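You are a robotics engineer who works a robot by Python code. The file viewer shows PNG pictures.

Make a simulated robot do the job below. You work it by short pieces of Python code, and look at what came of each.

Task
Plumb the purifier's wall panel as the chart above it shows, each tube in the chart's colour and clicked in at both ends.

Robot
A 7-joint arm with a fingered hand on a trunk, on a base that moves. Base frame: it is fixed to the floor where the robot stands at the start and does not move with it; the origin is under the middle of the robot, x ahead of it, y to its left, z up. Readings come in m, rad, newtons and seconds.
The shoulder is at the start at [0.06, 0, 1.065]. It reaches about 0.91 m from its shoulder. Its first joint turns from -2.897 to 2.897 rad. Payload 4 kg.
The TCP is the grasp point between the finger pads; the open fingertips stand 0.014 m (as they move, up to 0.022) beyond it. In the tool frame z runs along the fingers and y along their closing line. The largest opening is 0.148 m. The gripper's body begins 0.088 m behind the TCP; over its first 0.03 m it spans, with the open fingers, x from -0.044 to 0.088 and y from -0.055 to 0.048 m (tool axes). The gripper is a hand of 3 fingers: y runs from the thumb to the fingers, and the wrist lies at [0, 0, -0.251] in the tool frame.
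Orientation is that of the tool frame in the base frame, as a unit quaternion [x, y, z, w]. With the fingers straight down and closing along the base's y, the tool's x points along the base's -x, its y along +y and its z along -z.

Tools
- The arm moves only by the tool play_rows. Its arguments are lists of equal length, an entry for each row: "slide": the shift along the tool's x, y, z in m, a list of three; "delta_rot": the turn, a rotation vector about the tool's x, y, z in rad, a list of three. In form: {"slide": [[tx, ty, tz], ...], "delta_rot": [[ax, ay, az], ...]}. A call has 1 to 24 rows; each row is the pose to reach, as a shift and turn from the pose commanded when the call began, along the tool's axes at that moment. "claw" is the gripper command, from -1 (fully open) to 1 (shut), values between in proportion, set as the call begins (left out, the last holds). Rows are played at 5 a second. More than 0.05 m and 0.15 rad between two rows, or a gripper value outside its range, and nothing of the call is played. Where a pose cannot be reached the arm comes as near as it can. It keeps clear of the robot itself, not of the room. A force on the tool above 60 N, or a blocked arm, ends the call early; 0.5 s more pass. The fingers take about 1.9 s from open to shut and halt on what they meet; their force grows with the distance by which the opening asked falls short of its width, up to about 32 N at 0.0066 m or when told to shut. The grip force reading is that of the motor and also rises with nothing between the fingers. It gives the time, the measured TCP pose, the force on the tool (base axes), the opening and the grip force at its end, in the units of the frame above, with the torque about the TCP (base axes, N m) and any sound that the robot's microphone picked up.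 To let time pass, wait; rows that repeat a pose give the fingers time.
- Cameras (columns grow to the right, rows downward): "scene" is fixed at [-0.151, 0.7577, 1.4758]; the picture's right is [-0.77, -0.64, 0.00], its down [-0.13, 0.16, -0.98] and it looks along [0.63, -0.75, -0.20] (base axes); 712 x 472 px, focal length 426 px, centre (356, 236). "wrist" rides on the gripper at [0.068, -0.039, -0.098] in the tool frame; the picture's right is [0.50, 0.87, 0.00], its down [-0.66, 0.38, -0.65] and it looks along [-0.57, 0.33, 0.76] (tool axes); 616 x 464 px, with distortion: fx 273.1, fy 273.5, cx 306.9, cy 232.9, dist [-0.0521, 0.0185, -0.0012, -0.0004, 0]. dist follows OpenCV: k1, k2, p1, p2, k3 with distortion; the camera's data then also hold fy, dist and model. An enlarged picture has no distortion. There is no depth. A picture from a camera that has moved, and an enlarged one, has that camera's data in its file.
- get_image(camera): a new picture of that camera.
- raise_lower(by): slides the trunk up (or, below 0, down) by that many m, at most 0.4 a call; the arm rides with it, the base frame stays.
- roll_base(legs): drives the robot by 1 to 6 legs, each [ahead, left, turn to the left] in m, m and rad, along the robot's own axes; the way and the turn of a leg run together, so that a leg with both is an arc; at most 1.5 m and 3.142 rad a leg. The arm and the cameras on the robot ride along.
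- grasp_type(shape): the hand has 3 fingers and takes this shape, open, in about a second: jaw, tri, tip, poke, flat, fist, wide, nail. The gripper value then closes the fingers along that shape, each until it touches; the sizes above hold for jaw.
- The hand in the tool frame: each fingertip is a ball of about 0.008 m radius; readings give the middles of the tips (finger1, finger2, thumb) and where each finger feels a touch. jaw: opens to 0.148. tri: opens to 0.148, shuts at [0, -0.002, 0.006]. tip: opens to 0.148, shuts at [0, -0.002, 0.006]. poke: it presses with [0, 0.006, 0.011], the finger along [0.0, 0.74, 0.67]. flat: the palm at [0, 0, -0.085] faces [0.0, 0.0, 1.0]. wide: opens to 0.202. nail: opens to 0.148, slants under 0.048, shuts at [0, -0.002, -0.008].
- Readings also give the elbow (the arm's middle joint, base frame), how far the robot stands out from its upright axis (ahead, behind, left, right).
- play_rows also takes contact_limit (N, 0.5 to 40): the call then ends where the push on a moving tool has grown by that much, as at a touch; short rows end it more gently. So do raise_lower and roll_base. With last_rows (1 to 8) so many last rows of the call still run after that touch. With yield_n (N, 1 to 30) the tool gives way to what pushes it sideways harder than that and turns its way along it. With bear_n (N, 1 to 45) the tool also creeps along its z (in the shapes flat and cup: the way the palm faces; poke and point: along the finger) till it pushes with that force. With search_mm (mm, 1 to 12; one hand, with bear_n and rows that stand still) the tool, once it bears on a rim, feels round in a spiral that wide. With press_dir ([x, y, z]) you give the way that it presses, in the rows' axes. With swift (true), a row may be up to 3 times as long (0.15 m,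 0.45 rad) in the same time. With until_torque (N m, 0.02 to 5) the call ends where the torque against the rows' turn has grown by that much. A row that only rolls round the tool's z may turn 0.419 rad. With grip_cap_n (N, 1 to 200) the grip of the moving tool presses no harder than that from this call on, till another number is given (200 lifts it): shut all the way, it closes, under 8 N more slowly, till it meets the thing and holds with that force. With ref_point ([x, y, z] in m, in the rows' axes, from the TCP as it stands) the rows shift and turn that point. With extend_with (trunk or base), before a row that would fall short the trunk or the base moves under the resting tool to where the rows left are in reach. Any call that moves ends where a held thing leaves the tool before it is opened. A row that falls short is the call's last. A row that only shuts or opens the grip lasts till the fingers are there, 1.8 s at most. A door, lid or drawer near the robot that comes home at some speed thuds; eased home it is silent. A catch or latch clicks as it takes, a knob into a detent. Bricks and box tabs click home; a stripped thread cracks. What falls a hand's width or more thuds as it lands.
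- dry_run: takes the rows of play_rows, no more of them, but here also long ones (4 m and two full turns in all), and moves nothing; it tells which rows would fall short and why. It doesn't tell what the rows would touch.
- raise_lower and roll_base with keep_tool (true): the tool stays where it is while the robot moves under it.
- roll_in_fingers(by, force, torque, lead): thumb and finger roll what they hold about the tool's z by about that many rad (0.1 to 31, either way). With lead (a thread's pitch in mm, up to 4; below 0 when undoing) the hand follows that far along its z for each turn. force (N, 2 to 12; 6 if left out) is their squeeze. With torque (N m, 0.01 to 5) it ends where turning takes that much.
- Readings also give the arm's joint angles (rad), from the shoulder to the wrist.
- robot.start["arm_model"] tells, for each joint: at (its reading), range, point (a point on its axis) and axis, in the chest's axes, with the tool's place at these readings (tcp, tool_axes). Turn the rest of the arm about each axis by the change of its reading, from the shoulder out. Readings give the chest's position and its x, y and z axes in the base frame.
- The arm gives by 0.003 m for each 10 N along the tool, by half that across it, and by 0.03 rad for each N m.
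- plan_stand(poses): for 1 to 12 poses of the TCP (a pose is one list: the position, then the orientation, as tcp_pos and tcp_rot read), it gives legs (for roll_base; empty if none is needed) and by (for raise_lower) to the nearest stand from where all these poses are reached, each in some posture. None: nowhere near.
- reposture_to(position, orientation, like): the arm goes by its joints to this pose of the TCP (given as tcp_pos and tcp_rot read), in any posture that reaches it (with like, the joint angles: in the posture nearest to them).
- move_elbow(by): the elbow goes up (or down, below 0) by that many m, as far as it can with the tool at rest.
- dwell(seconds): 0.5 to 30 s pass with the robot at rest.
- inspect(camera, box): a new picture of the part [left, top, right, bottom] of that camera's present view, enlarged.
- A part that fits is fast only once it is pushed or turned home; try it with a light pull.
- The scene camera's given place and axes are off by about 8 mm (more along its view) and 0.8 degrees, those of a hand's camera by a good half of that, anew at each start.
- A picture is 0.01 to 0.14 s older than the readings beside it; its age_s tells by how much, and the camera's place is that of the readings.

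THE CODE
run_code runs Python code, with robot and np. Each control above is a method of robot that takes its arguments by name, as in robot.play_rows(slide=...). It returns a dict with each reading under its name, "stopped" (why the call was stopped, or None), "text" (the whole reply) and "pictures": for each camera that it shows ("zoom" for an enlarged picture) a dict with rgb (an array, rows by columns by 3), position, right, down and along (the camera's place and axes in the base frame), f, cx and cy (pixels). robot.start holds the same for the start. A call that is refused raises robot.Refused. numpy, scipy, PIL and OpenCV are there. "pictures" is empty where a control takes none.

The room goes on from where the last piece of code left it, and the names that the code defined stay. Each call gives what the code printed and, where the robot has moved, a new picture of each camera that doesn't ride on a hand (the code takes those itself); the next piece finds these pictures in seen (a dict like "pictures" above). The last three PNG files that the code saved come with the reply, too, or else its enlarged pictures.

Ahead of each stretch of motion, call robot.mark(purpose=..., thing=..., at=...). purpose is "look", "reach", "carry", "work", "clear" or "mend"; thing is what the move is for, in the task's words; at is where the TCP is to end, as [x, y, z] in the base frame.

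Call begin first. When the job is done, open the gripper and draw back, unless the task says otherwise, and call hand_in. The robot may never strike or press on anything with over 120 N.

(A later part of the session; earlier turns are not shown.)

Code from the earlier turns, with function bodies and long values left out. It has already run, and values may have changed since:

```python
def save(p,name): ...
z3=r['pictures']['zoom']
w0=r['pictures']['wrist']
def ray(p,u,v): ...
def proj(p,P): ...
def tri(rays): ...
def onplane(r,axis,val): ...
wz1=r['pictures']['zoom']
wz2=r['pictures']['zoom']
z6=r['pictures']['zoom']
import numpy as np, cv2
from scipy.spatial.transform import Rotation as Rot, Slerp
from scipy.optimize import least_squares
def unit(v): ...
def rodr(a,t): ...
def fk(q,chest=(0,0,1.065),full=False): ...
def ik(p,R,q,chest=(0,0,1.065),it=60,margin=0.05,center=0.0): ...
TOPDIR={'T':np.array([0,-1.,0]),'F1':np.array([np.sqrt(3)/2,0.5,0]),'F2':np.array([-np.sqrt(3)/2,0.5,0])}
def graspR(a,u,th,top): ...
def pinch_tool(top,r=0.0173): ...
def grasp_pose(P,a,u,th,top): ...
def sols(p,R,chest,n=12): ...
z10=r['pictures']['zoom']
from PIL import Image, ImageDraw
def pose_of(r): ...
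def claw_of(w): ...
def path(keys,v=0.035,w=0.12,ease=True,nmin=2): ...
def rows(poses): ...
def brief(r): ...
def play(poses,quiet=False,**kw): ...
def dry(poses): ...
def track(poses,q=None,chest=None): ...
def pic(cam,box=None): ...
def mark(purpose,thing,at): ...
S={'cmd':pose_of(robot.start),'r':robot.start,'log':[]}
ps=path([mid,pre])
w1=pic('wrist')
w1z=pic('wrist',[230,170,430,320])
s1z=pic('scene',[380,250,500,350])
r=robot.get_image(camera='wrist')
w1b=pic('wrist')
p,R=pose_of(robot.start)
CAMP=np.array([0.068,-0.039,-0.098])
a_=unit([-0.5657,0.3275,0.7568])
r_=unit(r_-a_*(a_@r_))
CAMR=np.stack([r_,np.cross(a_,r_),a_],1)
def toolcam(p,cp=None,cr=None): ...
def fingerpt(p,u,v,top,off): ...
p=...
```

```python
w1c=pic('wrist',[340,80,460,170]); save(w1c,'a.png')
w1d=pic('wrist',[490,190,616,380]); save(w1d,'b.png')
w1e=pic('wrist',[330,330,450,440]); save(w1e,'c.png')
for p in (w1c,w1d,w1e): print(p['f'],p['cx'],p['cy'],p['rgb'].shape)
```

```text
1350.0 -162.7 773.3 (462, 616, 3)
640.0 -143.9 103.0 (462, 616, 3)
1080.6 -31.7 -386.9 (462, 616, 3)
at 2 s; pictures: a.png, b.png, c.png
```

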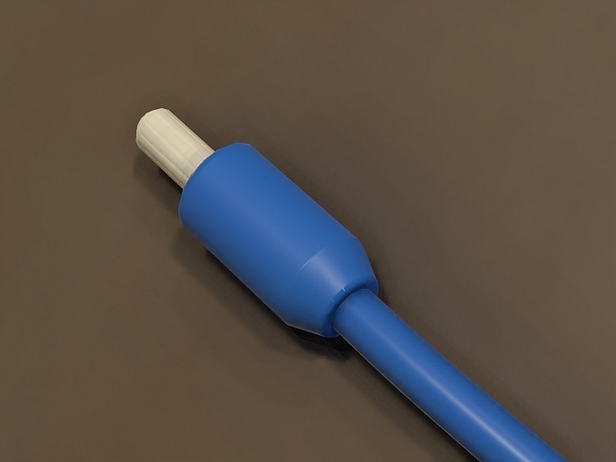

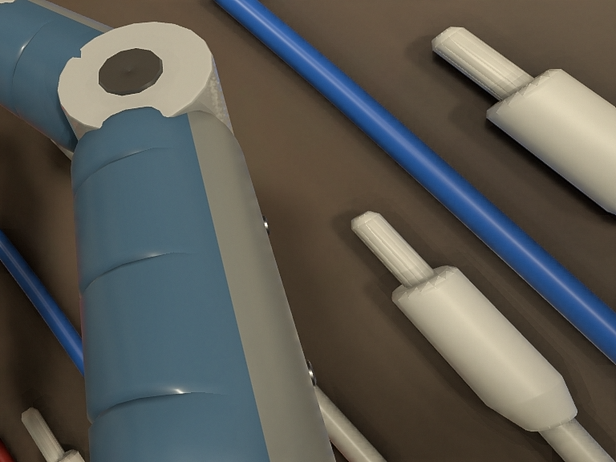

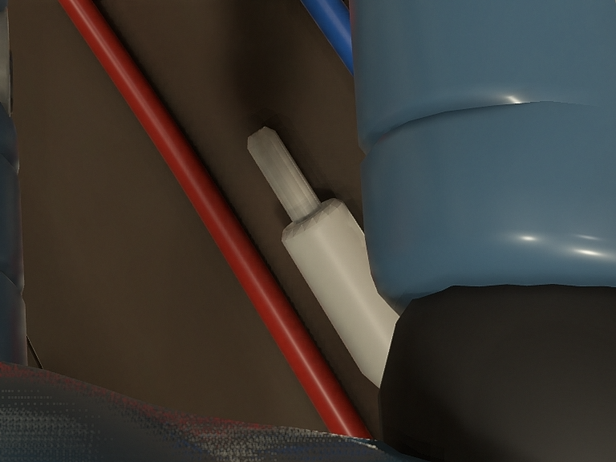

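```python
lib3 = r'''
from scipy.spatial import ConvexHull
from scipy.ndimage import map_coordinates, gaussian_filter
from matplotlib.path import Path as MPath
'''
try:
    exec(lib3); print('mpl ok')
except Exception as e: print(e)
lib3 = r'''
from scipy.spatial import ConvexHull
from scipy.ndimage import map_coordinates, gaussian_filter
DIM=dict(Ls=0.015,Rs=0.0032,Rc=0.007,Lc=0.023,Lt=0.006,Rt=0.0042)
def prof(D):
    return np.array([(-D['Ls'],D['Rs']-0.0012),(-D['Ls']+0.0013,D['Rs']),(0,D['Rs']),
        (0,D['Rc']-0.0009),(0.0009,D['Rc']),(D['Lc'],D['Rc']),(D['Lc']+D['Lt'],D['Rt']),
        (D['Lc']+D['Lt'],0.0036),(D['Lc']+D['Lt']+0.03,0.0045)])
PARTS=[(0,1,2),(3,4,5,6),(7,8)]
NPH=40;PH=np.arange(NPH)*2*np.pi/NPH
def basis(a,ref):
    e1=unit(ref-a*(a@ref));return e1,np.cross(a,e1)
def ringpts(C,a,D,ref):
    e1,e2=basis(a,ref);pr=prof(D)
    return (C-pr[:,0,None,None]*a+pr[:,1,None,None]*(np.cos(PH)[None,:,None]*e1+np.sin(PH)[None,:,None]*e2)).reshape(-1,3)
def pj(p,P):
    P=np.atleast_2d(P)-p['position'];z=P@p['along']
    if p.get('dist') is not None: return proj(p,P+p['position'])
    return np.stack([P@p['right']/z*p['f']+p['cx'],P@p['down']/z*p['f']+p['cy']],1)
def contour(p,C,a,D,ref,step=4):
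    uv=pj(p,ringpts(C,a,D,ref));H=[]
    for part in PARTS:
        idx=np.concatenate([np.arange(NPH)+NPH*k for k in part]);h=ConvexHull(uv[idx]);H.append((idx[h.vertices],h.equations))
    out=[]
    for k in (0,1):
        vs=H[k][0];pts=uv[vs];seg=np.linalg.norm(np.roll(pts,-1,0)-pts,axis=1);cs=np.r_[0,np.cumsum(seg)]
        for s in np.arange(0,cs[-1],step):
            i=np.searchsorted(cs,s,'right')-1;t=(s-cs[i])/max(seg[i],1e-9);i0,i1=vs[i],vs[(i+1)%len(vs)]
            x=uv[i0]*(1-t)+uv[i1]*t;d=(uv[i1]-uv[i0])/max(seg[i],1e-9);n=np.array([d[1],-d[0]])
            if any((H[j][1][:,:2]@x+H[j][1][:,2]).max()<2 for j in range(3) if j!=k):continue
            out.append((i0,i1,t,n[0],n[1],x[0],x[1],k))
    return np.array(out)
def iscol(c,col):
    R,G,B=c[...,0],c[...,1],c[...,2];mx=c.max(-1);mn=c.min(-1)
    if col=='white': return (mx>55)&((mx-mn)<0.30*mx)&(B<R*1.08)
    if col=='blue': return (B>1.5*R+5)&(B>1.4*G)
    if col=='red': return (R>1.9*G)&(R>35)
def edges(p,con,col,W,mask=None):
    if 'sm' not in p: p['sm']=gaussian_filter(p['rgb'].astype(float),(0.8,0.8,0))
    im=p['sm'];h,w,_=im.shape;ts=np.arange(-W-4,W+4.01,0.5)
    X=con[:,5,None]+con[:,3,None]*ts;Y=con[:,6,None]+con[:,4,None]*ts
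    c=np.stack([map_coordinates(im[...,k],[Y-PO,X-PO],order=1,mode='nearest') for k in range(3)],-1)
    g=np.linalg.norm(c[:,10:-6]-c[:,6:-10],axis=-1);t=ts[8:-8]
    ins=c[:,2:-14];outs=c[:,14:-2]
    ok=np.where(con[:,7,None]==0,iscol(ins,'white'),iscol(ins,col))
    sc=g*ok*np.exp(-0.5*(t/(W*0.8))**2)
    j=sc.argmax(1);n=np.arange(len(j));gm=g[n,j]*ok[n,j]
    jj=np.clip(j,1,len(t)-2);a_,b_,c_=g[n,jj-1],g[n,jj],g[n,jj+1];den=a_-2*b_+c_
    off=np.where(den<-1e-6,np.clip(0.5*(a_-c_)/np.minimum(den,-1e-6),-1,1),0)
    tt=t[jj]+off*0.5
    E=con[:,5:7]+con[:,3:5]*tt[:,None]
    good=(gm>9)&(j>0)&(j<len(t)-1)&(E[:,0]>2)&(E[:,0]<w-3)&(E[:,1]>2)&(E[:,1]<h-3)
    if mask is not None: good&=~mask(E)
    return con[good],E[good]
PO=0.5
def eres(p,con,E,C,a,D,ref):
    uv=pj(p,ringpts(C,a,D,ref));x=uv[con[:,0].astype(int)]*(1-con[:,2:3])+uv[con[:,1].astype(int)]*con[:,2:3]
    return ((x-E)*con[:,3:5]).sum(1)
def overlay(p,items,name,pts=(),cam=None):
    im=Image.fromarray(p['rgb']).convert('RGB');d=ImageDraw.Draw(im);cam=cam or p
    for C,a in items:
        con=contour(cam,C,a,DIM,unit(np.cross(a,[0.3,0.5,0.81])),step=3)
        for x,y in con[:,5:7]: d.point((x,y),fill=(0,255,0))
    for x,y in pts: d.line((x-4,y,x+4,y),fill=(255,0,255));d.line((x,y-4,x,y+4),fill=(255,0,255))
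    if name: im.save(name)
    return im
def corr(p,dx):
    """camera with shift dx[:3] and turn dx[3:], both in its own axes"""
    Rm=np.stack([p['right'],p['down'],p['along']],1);U,_,Vt=np.linalg.svd(Rm);Rm=U@Vt
    q={k:v for k,v in p.items()};q['position']=p['position']+Rm@dx[:3];R2=Rm@Rot.from_rotvec(dx[3:]).as_matrix()
    q['right'],q['down'],q['along']=R2.T;return q
'''
open('lib3.py','w').write(lib3); exec(lib3)
# hand-picked stem tips for a first adjustment
obs={'T2R':[(wz1,65,72),(z6,644,164),(w1c,149,122),(s1z,468,368)],
'T1R':[(wz1,517,168),(z6,562,265),(w1d,446,38),(wz2,134,44),(s1z,402,448)],
'T3R':[(wz1,529,241),(z6,471,260),(w1d,364,220),(wz2,146,110),(s1z,330,443)],
'T5R':[(wz1,447,314),(z6,368,217),(wz2,72,177),(s1z,247,409)],
'T7R':[(wz1,420,371),(z6,271,191),(w1e,260,137),(wz2,47,226),(s1z,169,389)],
'T9R':[(wz2,68,309),(z6,73,172)],
'T4R':[(wz1,104,203),(z6,522,142),(s1z,370,350)],
'T6R':[(z6,470,114),(w1z,222,97),(s1z,329,327)],
'T6L':[(wz2,535,321),(z3,299,222)],
'T8L':[(wz2,514,350),(z3,245,216)]}
names=list(obs)
def unpack(x): return x[:6],x[6:12],x[12],x[13:].reshape(-1,2)
def res(x):
    dw,ds,zz,XY=unpack(x);out=[dw[:3]/0.004,dw[3:]/0.006,ds[:3]/0.008,ds[3:]/0.012]
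    for n,xy in zip(names,XY):
        for p,u,v in obs[n]:
            q=corr(p,dw if p['cam']=='wrist' else ds);out.append((pj(q,np.r_[xy,zz])[0]-[u,v])/2.0)
    q=corr(z10,ds);out.append((pj(q,np.array([0.2365+0.072,-0.275+0.0408,0.9884-0.0063]))[0]-[165,421])/3)
    return np.concatenate(out)
x0=np.r_[np.zeros(12),0.937,np.concatenate([tri([ray(*o) for o in obs[n]])[0][:2] for n in names])]
sol=least_squares(res,x0,loss='soft_l1');dw,ds,zz,XY=unpack(sol.x)
sd=np.sqrt(np.diag(np.linalg.inv(sol.jac.T@sol.jac)))
print(dw,ds,zz);print(sd[:15]);print(dict(zip(names,XY)));print(np.round(sol.fun[12:]*2,1))
```

```text
No module named 'matplotlib'
[ 0.0049 -0.0012 -0.0012 -0.0116 -0.0006  0.0062] [-0.0019  0.0053  0.0001 -0.0049 -0.0132  0.0006] 0.9265773446804773
[0.0018 0.0016 0.0015 0.0028 0.0044 0.004  0.0063 0.0057 0.006  0.0042 0.0048 0.0039 0.0012 0.0023 0.0015]
{'T2R': array([ 0.387, -0.368]), 'T1R': array([ 0.3646, -0.239 ]), 'T3R': array([ 0.4007, -0.218 ]), 'T5R': array([ 0.4629, -0.2249]), 'T7R': array([ 0.5152, -0.2178]), 'T9R': array([ 0.6067, -0.1721]), 'T4R': array([ 0.4488, -0.3511]), 'T6R': array([ 0.4889, -0.3678]), 'T6L': array([0.4911, 0.0761]), 'T8L': array([0.5344, 0.1003])}
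[-0.5 -0.3 -0.   0.6  0.2  0.3  0.4 -0.4  0.   0.6 -1.   0.4 -0.3 -1.1  1.   0.5 -0.   0.3  0.7  0.8  0.1 -1.6 -0.  -0.6  0.4  0.6  0.1 -0.3  0.3 -0.1 -0.6
 -0.8 -0.  -1.2  0.1 -0.1 -0.8 -0.5  0.2  0.5  0.   0.6 -0.4  0.9  1.2  0.2  0.3 -0.9 -0.2 -0.8 -0.3 -0.9 -1.1  1.1 -0.1  0.4  0.4 -0.3 -0.   0.4  0.5 -0.1
 -0.2  0.4  0.2  0.8 -0.4  0.1  0.1  1.2  0.8 -0. ]
at 2 s; pictures: none, as the robot has not moved
```

```python
CAL={'wrist':dw.copy(),'scene':ds.copy()}
def cc(p): 
    if 'sm' not in p: p['sm']=gaussian_filter(p['rgb'].astype(float),(0.8,0.8,0))
    return corr(p,CAL[p['cam']])
def fitplug(views,C,a,col,prior=None,Ws=(12,8,5,3,2),dims=False,verbose=True,masks=None):
    """views: corrected pictures. prior(C,a)->residuals"""
    C=np.array(C,float);a=unit(a);D=dict(DIM);keys=list(D);ref=unit(np.cross(a,[0.3,0.5,0.81]))
    for W in Ws:
        ms=[]
        for i,p in enumerate(views):
            scale=p['f']/np.linalg.norm(C-p['position'])/5000
            ms.append(edges(p,contour(p,C,a,D,ref,step=3),col,max(2,W*min(1.5,max(0.5,scale))) if W>3 else W,masks[i] if masks else None))
        e1,e2=basis(a,ref)
        def up(x):
            D2=dict(D)
            if dims:
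                for k,v in zip(keys,x[5:]):D2[k]=D[k]+v*1e-3
            return C+x[:3]*1e-3,unit(a+x[3]*0.02*e1+x[4]*0.02*e2),D2
        def f(x):
            C2,a2,D2=up(x);o=[eres(p,con,E,C2,a2,D2,ref)*0.5 for p,(con,E) in zip(views,ms) if len(con)]
            o.append(x*0.05)
            if prior:o.append(np.array(prior(C2,a2)))
            return np.concatenate(o)
        s=least_squares(f,np.zeros(11 if dims else 5),loss='cauchy',f_scale=max(0.5,W/6))
        C,a,D=up(s.x)
    if verbose:
        print('C',C,'a',a,'n',[len(c) for c,_ in ms],'med res',[round(float(np.median(np.abs(eres(p,con,E,C,a,D,ref)))),2) if len(con) else None for p,(con,E) in zip(views,ms)])
        if dims:print({k:round(v*1e3,2) for k,v in D.items()})
    return C,a,D
tipxy=dict(zip(names,XY))
flat=lambda z:(lambda C,a:[(C[2]-z)/0.0003,a[2]/0.02])
a0=np.array([0,-1.,0])
for n,col,vs in (('T2R','blue',[w1c,wz1,z6]),('T3R','white',[w1d,z6]),('T2R','blue',[w1c]),('T3R','white',[w1d])):
    C,a,D=fitplug([cc(p) for p in vs],np.r_[tipxy[n],zz]-a0*0.015,a0,col,prior=flat(zz),dims=True)
    if len(vs)==1:
        DIM0=dict(DIM);DIM.update(D);overlay(cc(vs[0]),[(C,a)],'a.png' if n=='T2R' else 'b.png');DIM.update(DIM0)
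```

```text
C [ 0.3873 -0.3527  0.9259] a [ 0.0038 -1.      0.0026] n [214, 120, 39] med res [0.15, 0.55, 1.39]
{'Ls': np.float64(15.92), 'Rs': np.float64(3.13), 'Rc': np.float64(6.72), 'Lc': np.float64(23.54), 'Lt': np.float64(6.09), 'Rt': np.float64(4.63)}
C [ 0.4013 -0.203   0.9268] a [-0.0378 -0.9993 -0.0044] n [185, 41] med res [0.07, 0.27]
{'Ls': np.float64(15.91), 'Rs': np.float64(3.1), 'Rc': np.float64(6.69), 'Lc': np.float64(24.54), 'Lt': np.float64(-8.89), 'Rt': np.float64(6.72)}
C [ 0.3872 -0.3522  0.9266] a [ 0.0043 -1.     -0.0008] n [214] med res [0.1]
{'Ls': np.float64(15.91), 'Rs': np.float64(3.14), 'Rc': np.float64(6.7), 'Lc': np.float64(23.44), 'Lt': np.float64(6.06), 'Rt': np.float64(4.63)}
C [ 0.4013 -0.2029  0.9266] a [-0.0386 -0.9993 -0.0004] n [184] med res [0.06]
{'Ls': np.float64(15.94), 'Rs': np.float64(3.1), 'Rc': np.float64(6.72), 'Lc': np.float64(24.5), 'Lt': np.float64(-10.82), 'Rt': np.float64(6.45)}
at 2 s; pictures: a.png, b.png
```

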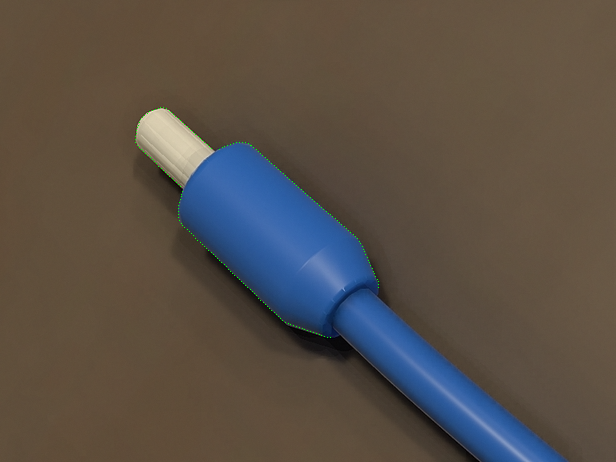

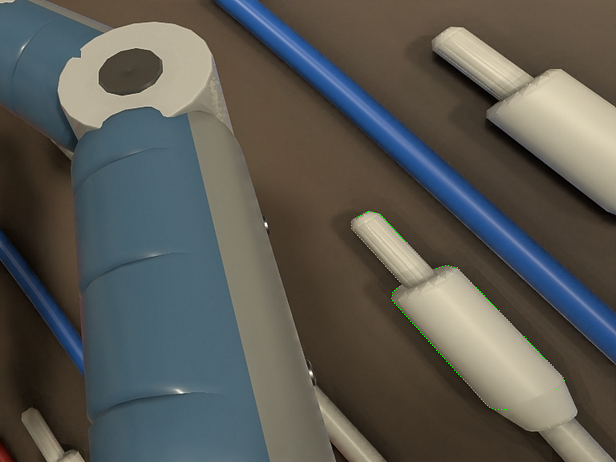

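```python
DIM.update(Ls=0.0159,Rs=0.00313,Rc=0.00671,Lc=0.0235,Lt=0.0061,Rt=0.00463)
C4,a4,_=fitplug([cc(p) for p in (z6,s1z,wz1)],np.r_[tipxy['T4R'],zz]-a0*0.0155,a0,'white',prior=flat(zz))
def toolcal():
    d=CAL['wrist'];return CAMP+CAMR@d[:3],CAMR@Rot.from_rotvec(d[3:]).as_matrix()
def fingerpt(p,u,v,top,off):
    cp,cr=toolcal();t=TOPDIR[top];n=np.cross([0,0,1.],t)
    if n@CAMP<0:n=-n
    o,d=ray(toolcam(p,cp,cr),u,v);P=o+d*(off-o@n)/(d@n);return np.round([P@t,P[2]],4)
for nm,p,pts in (('open',w0,{'T':[(69,208),(93,136)],'F1':[(509,208),(492,136)]}),('now',w1,{'T':[(139,214),(232,197)],'F1':[(423,219),(357,187)]})):
    for top,l in pts.items(): print(nm,top,[fingerpt(p,u,v,top,0.0105) for u,v in l])
cp,cr=toolcal();print(cp)
tc=toolcam(w1z,cp,cr)
im=Image.fromarray(w1z['rgb']);d=ImageDraw.Draw(im)
for t in w1z['tips']:
    (x,y),=pj(tc,t);rr=0.008/np.linalg.norm(t-cp)*tc['f'];d.ellipse((x-rr,y-rr,x+rr,y+rr),outline=(0,255,0))
im.save('a.png')
overlay(cc(z6),[(C4,a4)],'b.png');
```

```text
C [ 0.4513 -0.3364  0.9245] a [ 0.0588 -0.9982  0.009 ] n [40, 33, 101] med res [0.63, 0.79, 0.46]
open T [array([ 0.0664, -0.0459]), array([ 0.0774, -0.0153])]
open F1 [array([ 0.0671, -0.0473]), array([ 0.0777, -0.0175])]
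now T [array([ 0.053 , -0.0396]), array([ 0.0313, -0.0157])]
now F1 [array([ 0.0489, -0.04  ]), array([ 0.0336, -0.0113])]
[ 0.0719 -0.0356 -0.0981]
at 2 s; pictures: a.png, b.png
```

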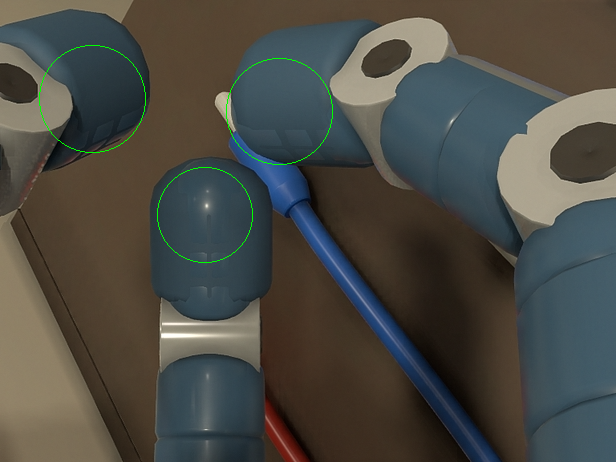

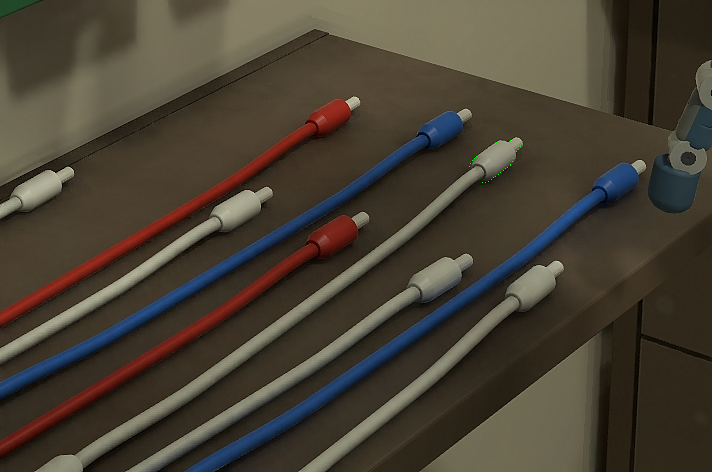

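```python
lib4 = r'''
def campose(p):
    Rm=np.stack([p['right'],p['down'],p['along']],1);U,_,Vt=np.linalg.svd(Rm);R=(U@Vt)@CAMR.T
    return p['position']-R@CAMP,R
def now(sync=True):
    w=pic('wrist');P=campose(w)
    print('cam-pose',P[0],'vs cmd mm',np.round((P[0]-S['cmd'][0])*1e3,1),'deg',np.round(np.degrees(Rot.from_matrix(P[1]@S['cmd'][1].T).as_rotvec()),2),'vs read',np.round((P[0]-np.array(S['r']['tcp_pos']))*1e3,1),'tips',S['r']['fingertips'])
    if sync:S['cmd']=P
    S['w']=w
    return w
def zoomat(cam,P,half=None,base=None):
    base=base or (S['w'] if cam=='wrist' else SC0)
    u,v=pj(corr(base,CAL[cam]),np.array(P,float))[0]
    W,H=(616,464) if cam=='wrist' else (712,472)
    hw=half or W/12;hh=hw*H/W
    u=np.clip(u,hw,W-hw);v=np.clip(v,hh,H-hh)
    return cc(pic(cam,[u-hw,v-hh,u+hw,v+hh]))
def iscol(c,col):
    R,G,B=c[...,0],c[...,1],c[...,2];mx=c.max(-1);mn=c.min(-1)
    if col=='white': return (mx>WTHR)&((mx-mn)<0.27*mx)&(B<R*1.08)
    if col=='blue': return (B>1.5*R+5)&(B>1.4*G)
    if col=='red': return (R>1.9*G)&(R>35)
WTHR=85
def gpose(C,a,s,th,top,u=(0,0,1),r=0.017,zt=0.004,off=(0,0,0)):
    """pose that puts the pinch s behind the collar's face"""
    R=graspR(a,u,th,top);return np.array(C)-unit(a)*s+np.array(off)-R@(-TOPDIR[top]*r/2+[0,0,zt]),R
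'''
open('lib4.py','w').write(lib4); exec(lib4)
SC0=robot.start['pictures']['scene']
now()
C4,a4,_=fitplug([cc(p) for p in (z6,s1z,wz1)],np.r_[tipxy['T4R'],zz]-a0*0.0155,a0,'white',prior=flat(zz),Ws=(5,3,2))
a4[2]=0;a4=unit(a4)
g=gpose(C4,a4,0.020,50,'T',r=0.023,off=(0,0,0.027))
ps=path([g],v=0.025)
mark('reach','white tube (CARBON OUT to MEMBRANE IN), first end',gpose(C4,a4,0.020,50,'T')[0])
r=play(ps,claw=claw_of(0.045))
w2=now(); save(w2,'a.png')
w2z=zoomat('wrist',C4,80); overlay(w2z,[(C4,a4)],'b.png')
s2z=zoomat('scene',C4); overlay(s2z,[(C4,a4)],'c.png');
```

```text
cam-pose [ 0.4302 -0.2921  1.0201] vs cmd mm [ 0.2  2.8 -0.5] deg [-0.03  0.03 -0.08] vs read [0.1 0.4 1.7] tips [[0.0118, 0.0069, 0.0033], [-0.0126, 0.0073, 0.0035], [0.0003, -0.0185, 0.0028]]
C [ 0.4498 -0.3362  0.926 ] a [ 0.0671 -0.9972 -0.0322] n [37, 28, 71] med res [0.42, 0.46, 0.53]
t 3.6 stop None | p [ 0.4496 -0.3218  0.9635] dcmd mm [ 0.8 -1.2 -0.9] deg [ 0.05 -0.05  0.1 ] | F [0.5, 0.2, 0.2] M [-0.03, 0.01, -0.04] | w 0.0449 gf 0.1 | q [-0.141, 0.48, -0.567, 2.061, -1.141, 0.597, -1.007]
    {"joints allow a turn about the tool's z of": [5.934, -2.094]}
cam-pose [ 0.4494 -0.32    0.9643] vs cmd mm [ 0.6  0.6 -0.1] deg [ 0.1  -0.1   0.11] vs read [-0.2  1.8  0.8] tips [[0.0262, 0.0151, 0.006], [-0.026, 0.0155, 0.0055], [-0.0003, -0.0303, 0.0066]]
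at 4 s; pictures: scene, a.png, b.png, c.png
```

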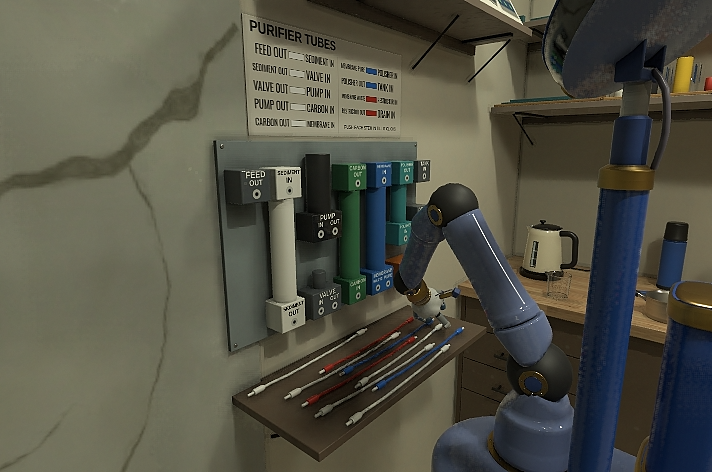

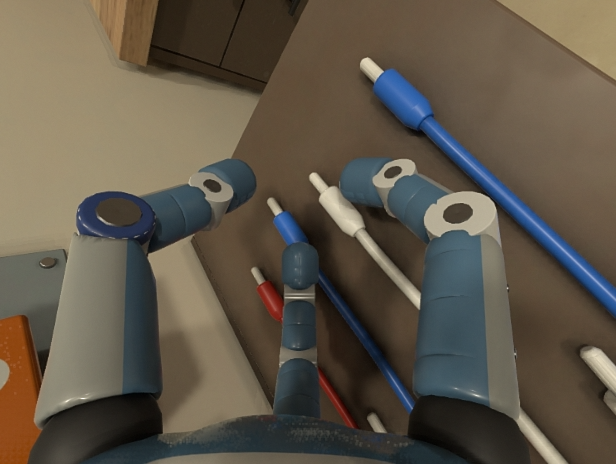

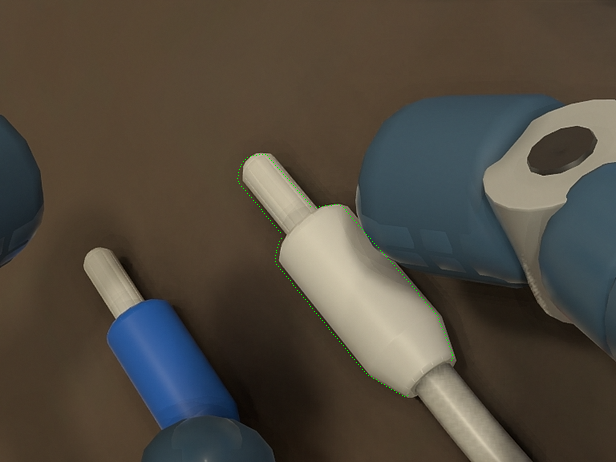

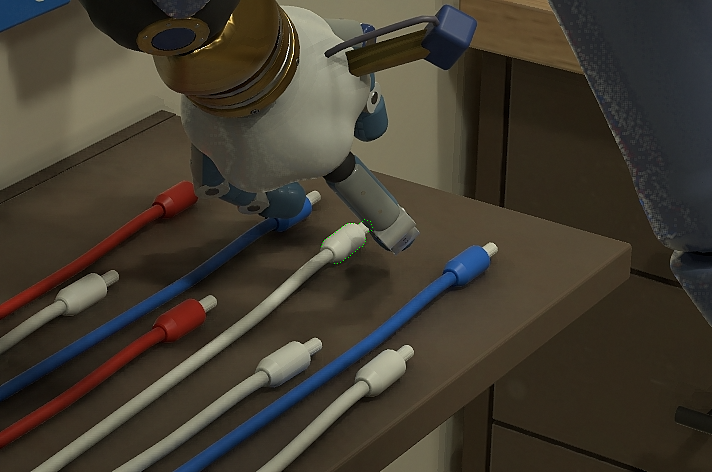

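```python
for top,l in {'T':[(117,211),(211,186)],'F1':[(458,213),(392,172)]}.items(): print(top,[fingerpt(w2,u,v,top,0.0105) for u,v in l])
C4,a4,_=fitplug([w2z],C4,a4,'white',prior=lambda C,a:[(C[2]-zz)/0.002,a[2]/0.03])
C4b,a4b,_=fitplug([w2z,cc(wz1)],C4,a4,'white',prior=lambda C,a:[(C[2]-zz)/0.002,a[2]/0.03],Ws=(4,3,2))
C6,a6,_=fitplug([w2z],np.r_[tipxy['T6R'],zz]-a0*0.0155,a0,'blue',prior=flat(zz))
w2y=zoomat('wrist',[0.3873,-0.345,zz],60);C2,a2,_=fitplug([w2y],[0.3873,-0.3525,zz],a0,'blue',prior=lambda C,a:[(C[2]-zz)/0.002,a[2]/0.03])
C2,a2,_=fitplug([w2y,cc(w1c)],C2,a2,'blue',prior=lambda C,a:[(C[2]-zz)/0.002,a[2]/0.03])
```

```text
T [array([ 0.0577, -0.0414]), array([ 0.0394, -0.0147])]
F1 [array([ 0.0572, -0.0427]), array([ 0.0469, -0.0121])]
C [ 0.4492 -0.3358  0.9261] a [ 0.057  -0.9984 -0.0008] n [201] med res [0.16]
C [ 0.4495 -0.3361  0.9255] a [ 0.0521 -0.9986  0.008 ] n [201, 69] med res [0.19, 0.43]
C [ 0.4891 -0.3512  0.9266] a [ 0.0002 -1.     -0.0015] n [149] med res [0.1]
C [ 0.3878 -0.3514  0.926 ] a [ 0.0061 -1.     -0.0025] n [336] med res [0.41]
C [ 0.3878 -0.3515  0.9259] a [ 0.0064 -1.     -0.    ] n [336, 77] med res [0.34, 0.92]
at 4 s; pictures: 036_zoom.png
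```

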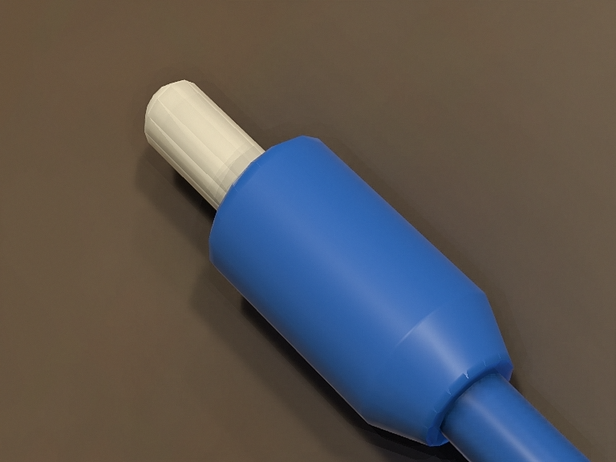

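```python
C4=np.array([0.4493,-0.3359,0.926]);a4=unit([0.055,-0.9985,0])
g=gpose(C4,a4,0.0225,50,'T',r=0.022,zt=0.006,off=(0,0,0.019))
r=play(path([g],v=0.005,nmin=3),claw=claw_of(0.029))
w3=now(); save(w3,'a.png')
```

```text
t 4.7 stop None | p [ 0.4489 -0.3195  0.9567] dcmd mm [ 0.7 -3.6 -0.6] deg [-0.05 -0.18 -0.29] | F [0.0, -0.2, -0.1] M [-0.02, -0.03, 0.01] | w 0.0276 gf 0.0 | q [-0.148, 0.497, -0.564, 2.061, -1.134, 0.604, -0.983]
    {"joints allow a turn about the tool's z of": [5.934, -2.094]}
cam-pose [ 0.4479 -0.3176  0.958 ] vs cmd mm [-0.3 -1.7  0.8] deg [ 0.01 -0.02 -0.17] vs read [-1.   1.9  1.3] tips [[0.015, 0.0086, 0.0046], [-0.0153, 0.0092, 0.0041], [0.0008, -0.0181, 0.005]]
at 5 s; pictures: scene, a.png
```

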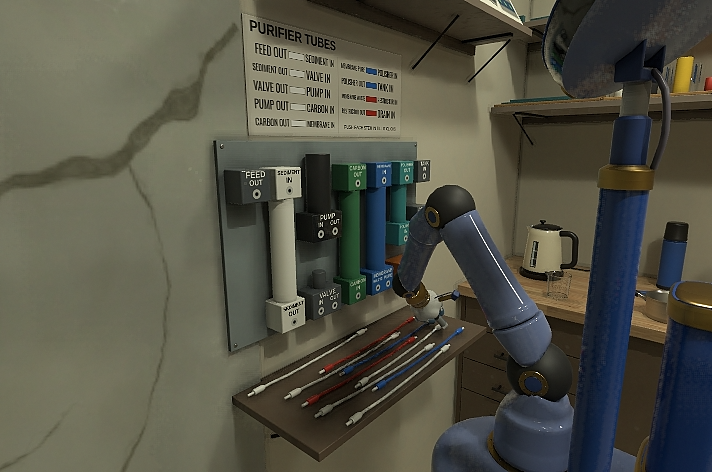

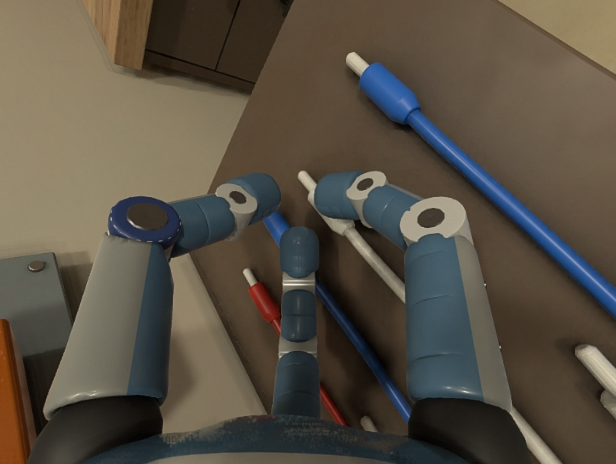

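```python
w3y=zoomat('wrist',[0.3873,-0.345,zz],60);C2b,a2b,_=fitplug([w3y],C2,a2,'blue',prior=lambda C,a:[(C[2]-zz)/0.002,a[2]/0.03])
C2c,a2c,_=fitplug([w2y],C2,a2,'blue',prior=lambda C,a:[(C[2]-zz)/0.002,a[2]/0.03])
for top,l in {'T':[(146,216),(236,197)],'F1':[(431,218),(366,184)]}.items(): print(top,[fingerpt(w3,u,v,top,0.0105) for u,v in l])
for r in [robot.start]+S['log']: print(r['tcp_pos'],fk(r['joint angles'],r['chest position'])[0])
for p in (w0,w1,w2,w3): print(campose(p)[0])
```

```text
C [ 0.3874 -0.3519  0.9264] a [ 0.0058 -1.     -0.0059] n [333] med res [0.44]
C [ 0.3878 -0.3514  0.926 ] a [ 0.0061 -1.     -0.0024] n [336] med res [0.41]
T [array([ 0.0512, -0.0394]), array([ 0.03  , -0.0147])]
F1 [array([ 0.0508, -0.0408]), array([ 0.037, -0.012])]
[0.2358, -0.276, 0.9886] [ 0.2381 -0.275   0.9882]
[0.4301, -0.2925, 1.0184] [ 0.4313 -0.2924  1.0188]
[0.4496, -0.3218, 0.9635] [ 0.4503 -0.3214  0.964 ]
[0.4489, -0.3195, 0.9567] [ 0.4498 -0.318   0.9578]
[ 0.2359 -0.2747  0.9888]
[ 0.4302 -0.2921  1.0201]
[ 0.4494 -0.32    0.9643]
[ 0.4479 -0.3176  0.958 ]
at 5 s; pictures: 040_zoom.png
```

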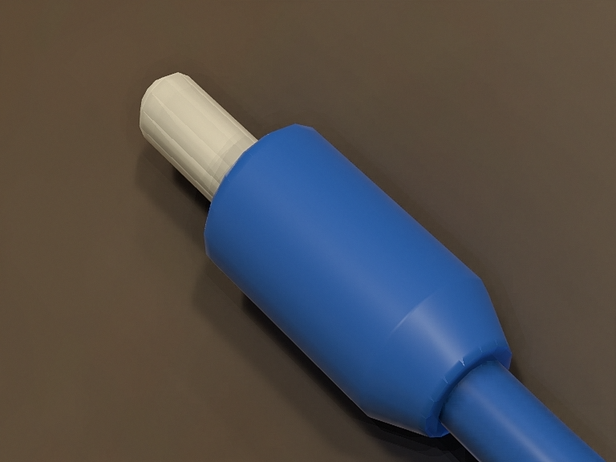

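```python
ZS=0.9193
hs=[0.016,0.012,0.008,0.005,0.003,0.0015,0.0003,-0.0007,-0.0017,-0.0027]
ps=[gpose(C4,a4,0.0215,50,'T',r=0.0243,zt=0.006,off=(0,0,0.0013+h)) for h in hs]
r=play(ps,claw=claw_of(0.0325),contact_limit=3); print(r['text'])
w4=now(); save(w4,'a.png')
p,R=S['cmd'];print(p+np.array(r['fingertips'])@R.T)
s4=zoomat('scene',C4);save(s4,'b.png')
```

```text
t 6.9 stop stopped in row 9: the force on the tool changed by as much as was asked; the commanded pose now lies on the row's line, as far along as the tool got | p [ 0.4482 -0.3179  0.9415] dcmd mm [0. 0. 0.] deg [0. 0. 0.] | F [-0.1, -0.1, 2.0] M [0.02, 0.03, -0.01] | w 0.0323 gf 0.1 | q [-0.157, 0.538, -0.576, 2.073, -1.173, 0.565, -0.92]
    {'touch': [[0.0228, 0.0183, 0.0116], None, None], "joints allow a turn about the tool's z of": [5.934, -2.094], 'stopped in row 9': "the force on the tool changed by as much as was asked; the commanded pose now lies on the row's line, as far along as the tool got"}
time: 6.9
tcp_pos: [0.4482, -0.3179, 0.9415]
tcp_rot: [-0.026, 0.906, -0.422, 0.015]
force: [-0.1, -0.1, 2.0]
moment: [0.02, 0.03, -0.01]
grip_width: 0.0323
grasp_force: 0.1
shape: jaw
fingertips: [[0.0214, 0.0128, 0.0061], [-0.021, 0.0124, 0.0062], [0.0002, -0.025, 0.0058]]
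touch: [[0.0228, 0.0183, 0.0116], -, -]
joint angles: [-0.157, 0.538, -0.576, 2.073, -1.173, 0.565, -0.92]
elbow: [0.259, 0.012, 1.3379]
joints allow a turn about the tool's z of: [5.934, -2.094]
trunk travel left (down, up): [-0.5, 0.09]
robot x, y, heading: [-0.003, 0.0016, 0.001]
stands out: [0.506, 0.285, 0.321, 0.349]
chest position: [0.0015, 0.0007, 1.0652]
chest axes: [[1.0, -0.0001, -0.0001], [0.0001, 1.0, -0.0002], [0.0001, 0.0002, 1.0]]
stopped in row 9: the force on the tool changed by as much as was asked; the commanded pose now lies on the row's line, as far along as the tool got
cam-pose [ 0.4479 -0.3184  0.9428] vs cmd mm [-0.3 -0.5  1.3] deg [-0.03  0.05 -0.07] vs read [-0.3 -0.5  1.3] tips [[0.0214, 0.0128, 0.0061], [-0.021, 0.0124, 0.0062], [0.0002, -0.025, 0.0058]]
[[ 0.4264 -0.3161  0.929 ]
 [ 0.4688 -0.3139  0.9294]
 [ 0.4489 -0.3389  0.9582]]
at 7 s; pictures: scene, a.png, b.png
```

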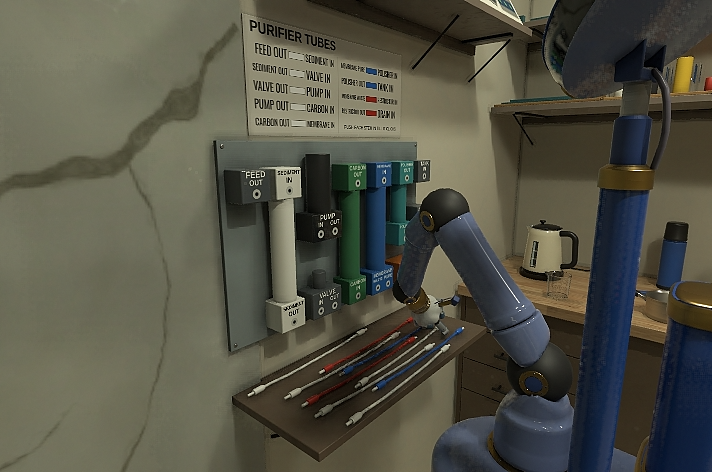

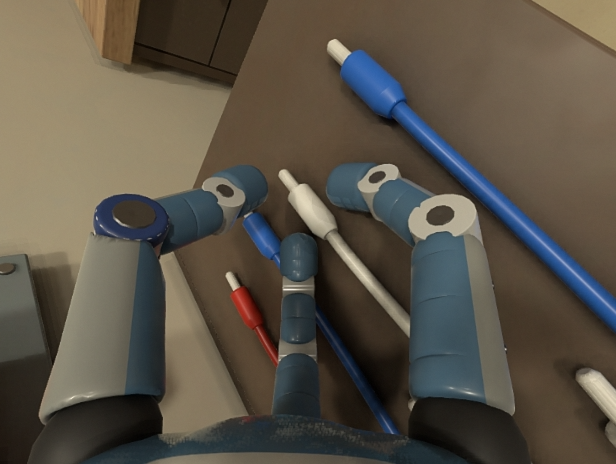

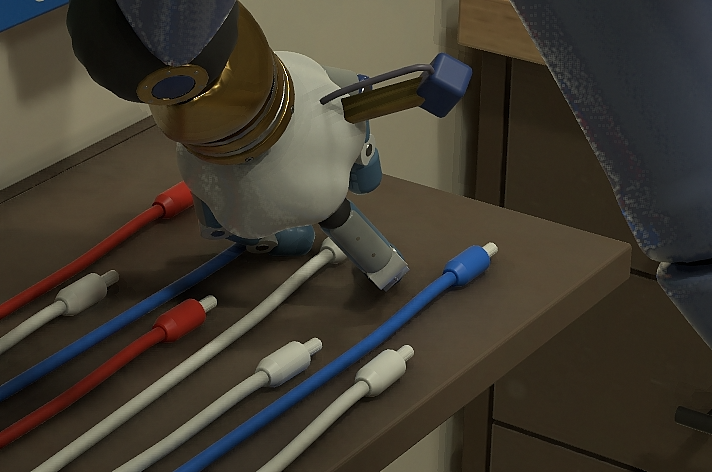

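```python
p,R=S['cmd']
ps=[(p+np.array([0.0004,0,-d]),R) for d in (0.0008,0.0016,0.0022,0.0022,0.0022,0.0022,0.0022)]
r=play(ps,claw=1,grip_cap_n=6); print(r['text'])
w5=now(False); save(w5,'a.png')
p,R=campose(w5);print(p+np.array(r['fingertips'])@R.T)
w5z=zoomat('wrist',C4,70);overlay(w5z,[(C4,a4)],'b.png');
```

```text
t 9.9 stop None | p [ 0.4491 -0.3185  0.9408] dcmd mm [ 0.8 -0.1  0.2] deg [0.03 0.11 0.13] | F [-0.2, -0.4, 3.0] M [-0.02, -0.04, 0.01] | w 0.0063 gf 6.3 | q [-0.157, 0.545, -0.576, 2.072, -1.175, 0.562, -0.913]
    {'mean force': [-0.13, 0.4, 2.9], 'touch': [None, [-0.0065, 0.0054, 0.0091], None], "joints allow a turn about the tool's z of": [5.934, -2.094]}
time: 9.9
tcp_pos: [0.4491, -0.3185, 0.9408]
tcp_rot: [-0.027, 0.906, -0.422, 0.014]
force: [-0.2, -0.4, 3.0]
mean force: [-0.13, 0.4, 2.9]
moment: [-0.02, -0.04, 0.01]
grip_width: 0.0063
grasp_force: 6.3
shape: jaw
fingertips: [[0.0089, 0.0031, 0.0049], [-0.0104, 0.0037, 0.0038], [0.0004, -0.0048, 0.004]]
touch: [-, [-0.0065, 0.0054, 0.0091], -]
joint angles: [-0.157, 0.545, -0.576, 2.072, -1.175, 0.562, -0.913]
elbow: [0.2605, 0.0119, 1.3374]
joints allow a turn about the tool's z of: [5.934, -2.094]
trunk travel left (down, up): [-0.5, 0.09]
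robot x, y, heading: [-0.003, 0.0016, 0.001]
stands out: [0.5, 0.285, 0.321, 0.334]
chest position: [0.0013, 0.0007, 1.0653]
chest axes: [[1.0, 0.0, 0.0001], [0.0, 1.0, -0.0002], [-0.0001, 0.0002, 1.0]]
cam-pose [ 0.4482 -0.3163  0.9409] vs cmd mm [-0.2  2.1  0.3] deg [-0.06 -0.01  0.03] vs read [-0.9  2.2  0.1] tips [[0.0089, 0.0031, 0.0049], [-0.0104, 0.0037, 0.0038], [0.0004, -0.0048, 0.004]]
[[ 0.4394 -0.3185  0.9353]
 [ 0.4586 -0.3162  0.9357]
 [ 0.4481 -0.3224  0.942 ]]
at 11 s; pictures: scene, a.png, b.png
```

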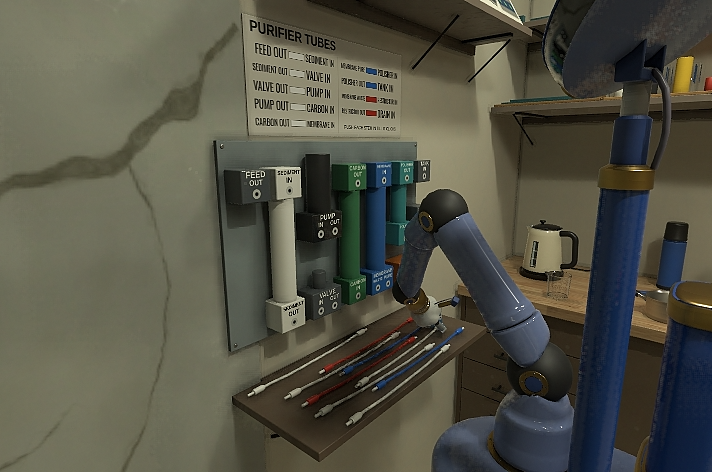

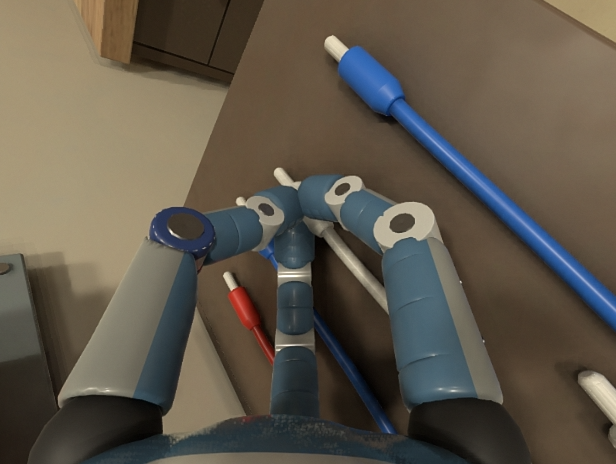

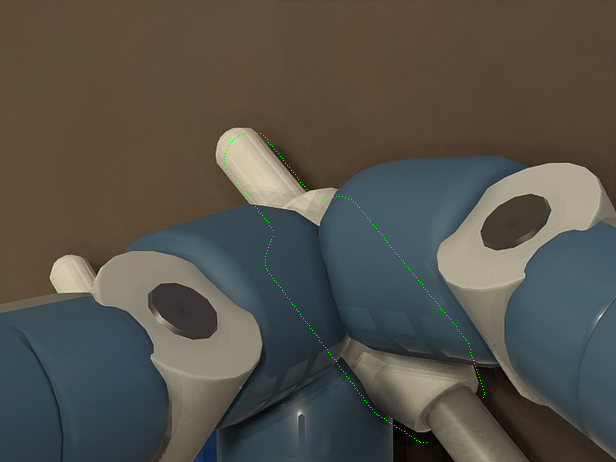

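```python
C5,a5,_=fitplug([w5z],C4,a4,'white',prior=lambda C,a:[(C[2]-zz)/0.002,a[2]/0.1])
overlay(w5z,[(C5,a5)],'a.png')
w5y=zoomat('wrist',[0.3873,-0.345,zz],60);fitplug([w5y],C2,a2,'blue',prior=lambda C,a:[(C[2]-zz)/0.002,a[2]/0.03])
p,R=campose(w5)
tips=p+np.array(r['fingertips'])@R.T
for t in tips:
    d=t-C5;print('s',-(d@a5),'perp',d-a5*(d@a5),np.linalg.norm(d-a5*(d@a5)))
s5=zoomat('scene',C4);save(s5,'b.png')
```

```text
C [ 0.4537 -0.3418  0.9199] a [ 0.0473 -0.995   0.0882] n [104] med res [0.42]
C [ 0.3871 -0.3514  0.9264] a [ 0.0054 -1.     -0.0073] n [352] med res [0.38]
s 0.0224652931574624 perp [-0.0133  0.0009  0.0174] 0.021886745615057292
s 0.023883212388638712 perp [0.006  0.0019 0.0178] 0.018907643121254952
s 0.017610165325609883 perp [-0.0048  0.0019  0.0236] 0.024176308618614837
at 14 s; pictures: a.png, b.png
```

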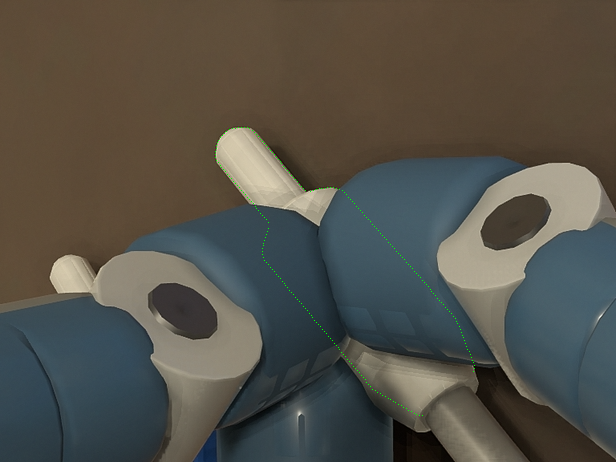

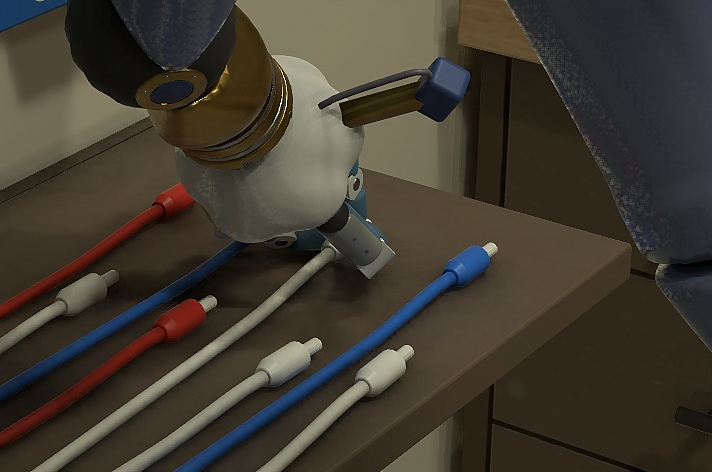

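```python
from scipy.ndimage import binary_dilation
def tealmask(p,grow=5):
    im=gaussian_filter(p['rgb'].astype(float),(1,1,0));R,G,B=im[...,0],im[...,1],im[...,2]
    m=(B>R*1.2+3)&(B<1.42*G)&(G>R*1.1)
    m=binary_dilation(m,iterations=grow)
    return lambda E:m[np.clip(E[:,1].astype(int),0,m.shape[0]-1),np.clip(E[:,0].astype(int),0,m.shape[1]-1)]
w5=now(False);w5z=zoomat('wrist',C4,70)
C5,a5,_=fitplug([w5z],C4+[0,-0.001,0],a4,'white',prior=lambda C,a:[(C[2]-0.926)/0.001,a[2]/0.1],masks=[tealmask(w5z)])
overlay(w5z,[(C5,a5)],'a.png')
p,R=campose(w5)
tips=p+np.array(r['fingertips'])@R.T
for t in list(tips)+[p+R@np.array(r['touch'][1])]:
    d=t-C5;print('s',-(d@a5),'perp',d-a5*(d@a5),np.linalg.norm(d-a5*(d@a5)))
print(robot.dry_run(slide=[[0,0,0]],delta_rot=[[0,0,0]])['text'])
```

```text
cam-pose [ 0.4482 -0.3163  0.9409] vs cmd mm [-0.2  2.1  0.3] deg [-0.06 -0.01  0.03] vs read [-0.9  2.2  0.1] tips [[0.0089, 0.0031, 0.0049], [-0.0104, 0.0037, 0.0038], [0.0004, -0.0048, 0.004]]
C [ 0.4542 -0.3422  0.9192] a [ 0.0448 -0.9937  0.1026] n [101] med res [0.46]
s 0.022562186013286623 perp [-0.0138  0.0013  0.0184] 0.02302093804149394
s 0.02401998973627096 perp [0.0055 0.0022 0.0189] 0.019801634136563353
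s 0.01763699883818342 perp [-0.0053  0.0023  0.0246] 0.0252421631246352
s 0.021494880933501916 perp [0.0017 0.0015 0.0139] 0.014095871768491142
every row is in reach
fingertips at the last pose, as now bent (base frame): [[0.44, -0.321, 0.933], [0.46, -0.318, 0.933], [0.449, -0.325, 0.94]]
at 17 s; pictures: scene, a.png
```

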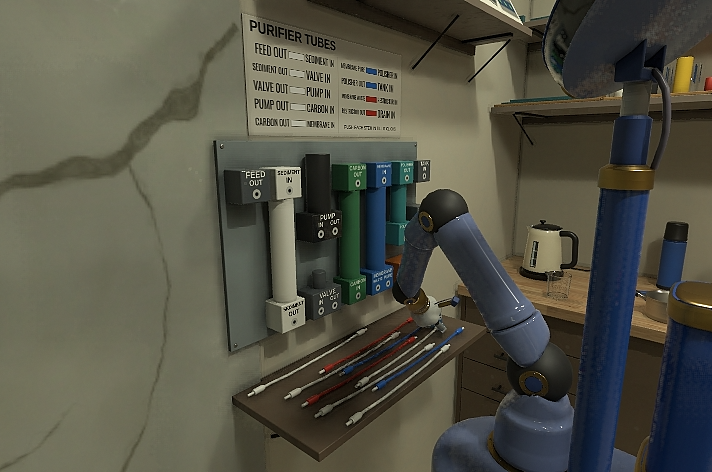

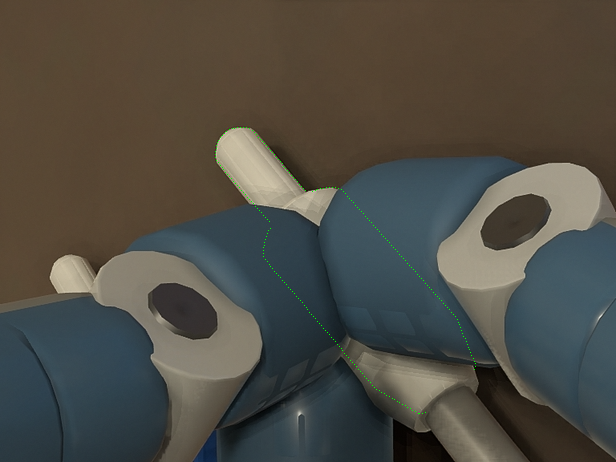

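```python
C4=np.array([0.4493,-0.3369,0.926])
S['cmd']=(np.array([0.4482,-0.3175,0.9408]),S['cmd'][1])
mark('mend','white tube, first end: set the fingertips lower beside the collar',gpose(C4,a4,0.019,50,'T')[0])
hs=[0.004,0.004,0.0035,0.002,0.001,0.0002,-0.0006,-0.0014,-0.0022]
ps=[gpose(C4,a4,0.0195,50,'T',r=0.0197,zt=0.006,off=(0.0008,0,0.0022+h)) for h in hs]
print(ps[0][0])
r=play(ps[:3],claw=claw_of(0.0235),grip_cap_n=200)
print(r['fingertips'])
r=play(ps[3:],contact_limit=3)
w6=now(); save(w6,'a.png')
p,R=S['cmd'];print(p+np.array(r['fingertips'])@R.T)
w6z=zoomat('wrist',C4,70)
C6_,a6_,_=fitplug([w6z],C4,a4,'white',prior=lambda C,a:[(C[2]-0.926)/0.001,a[2]/0.1],masks=[tealmask(w6z)])
overlay(w6z,[(C6_,a6_)],'b.png');
```

```text
[ 0.4491 -0.3192  0.9436]
t 18.2 stop None | p [ 0.4504 -0.3192  0.9426] dcmd mm [ 1.3 -0.  -0.5] deg [-0.32  0.22 -0.22] | F [0.7, -0.3, -0.5] M [0.0, 0.03, 0.0] | w 0.0242 gf 0.0 | q [-0.152, 0.548, -0.569, 2.058, -1.155, 0.581, -0.932]
    {"joints allow a turn about the tool's z of": [5.934, -2.094]}
[[0.0165, 0.0102, 0.0057], [-0.0168, 0.0101, 0.0054], [-0.0001, -0.0188, 0.0064]]
t 19.3 stop stopped in row 3: the force on the tool changed by as much as was asked; the commanded pose now lies on the row's line, as far along as the tool got | p [ 0.4488 -0.3189  0.9394] dcmd mm [0. 0. 0.] deg [0. 0. 0.] | F [0.3, -0.2, 0.2] M [0.0, 0.01, 0.03] | w 0.0241 gf 0.1 | q [-0.154, 0.553, -0.571, 2.059, -1.161, 0.576, -0.923]
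    {'touch': [[0.0203, 0.016, 0.0114], [-0.0189, 0.0164, 0.0111], None], "joints allow a turn about the tool's z of": [5.934, -2.094], 'stopped in row 3': "the force on the tool changed by as much as was asked; the commanded pose now lies on the row's line, as far along as the tool got"}
cam-pose [ 0.4488 -0.3184  0.9398] vs cmd mm [0.  0.5 0.4] deg [-0.05  0.08 -0.07] vs read [0.  0.5 0.4] tips [[0.0173, 0.01, 0.006], [-0.0169, 0.0089, 0.0056], [-0.0001, -0.0188, 0.0064]]
[[ 0.4314 -0.3175  0.9283]
 [ 0.4656 -0.3162  0.9293]
 [ 0.4498 -0.3353  0.9502]]
C [ 0.4494 -0.3387  0.9258] a [ 0.0684 -0.9977  0.0001] n [234] med res [0.13]
at 19 s; pictures: scene, a.png, b.png
```

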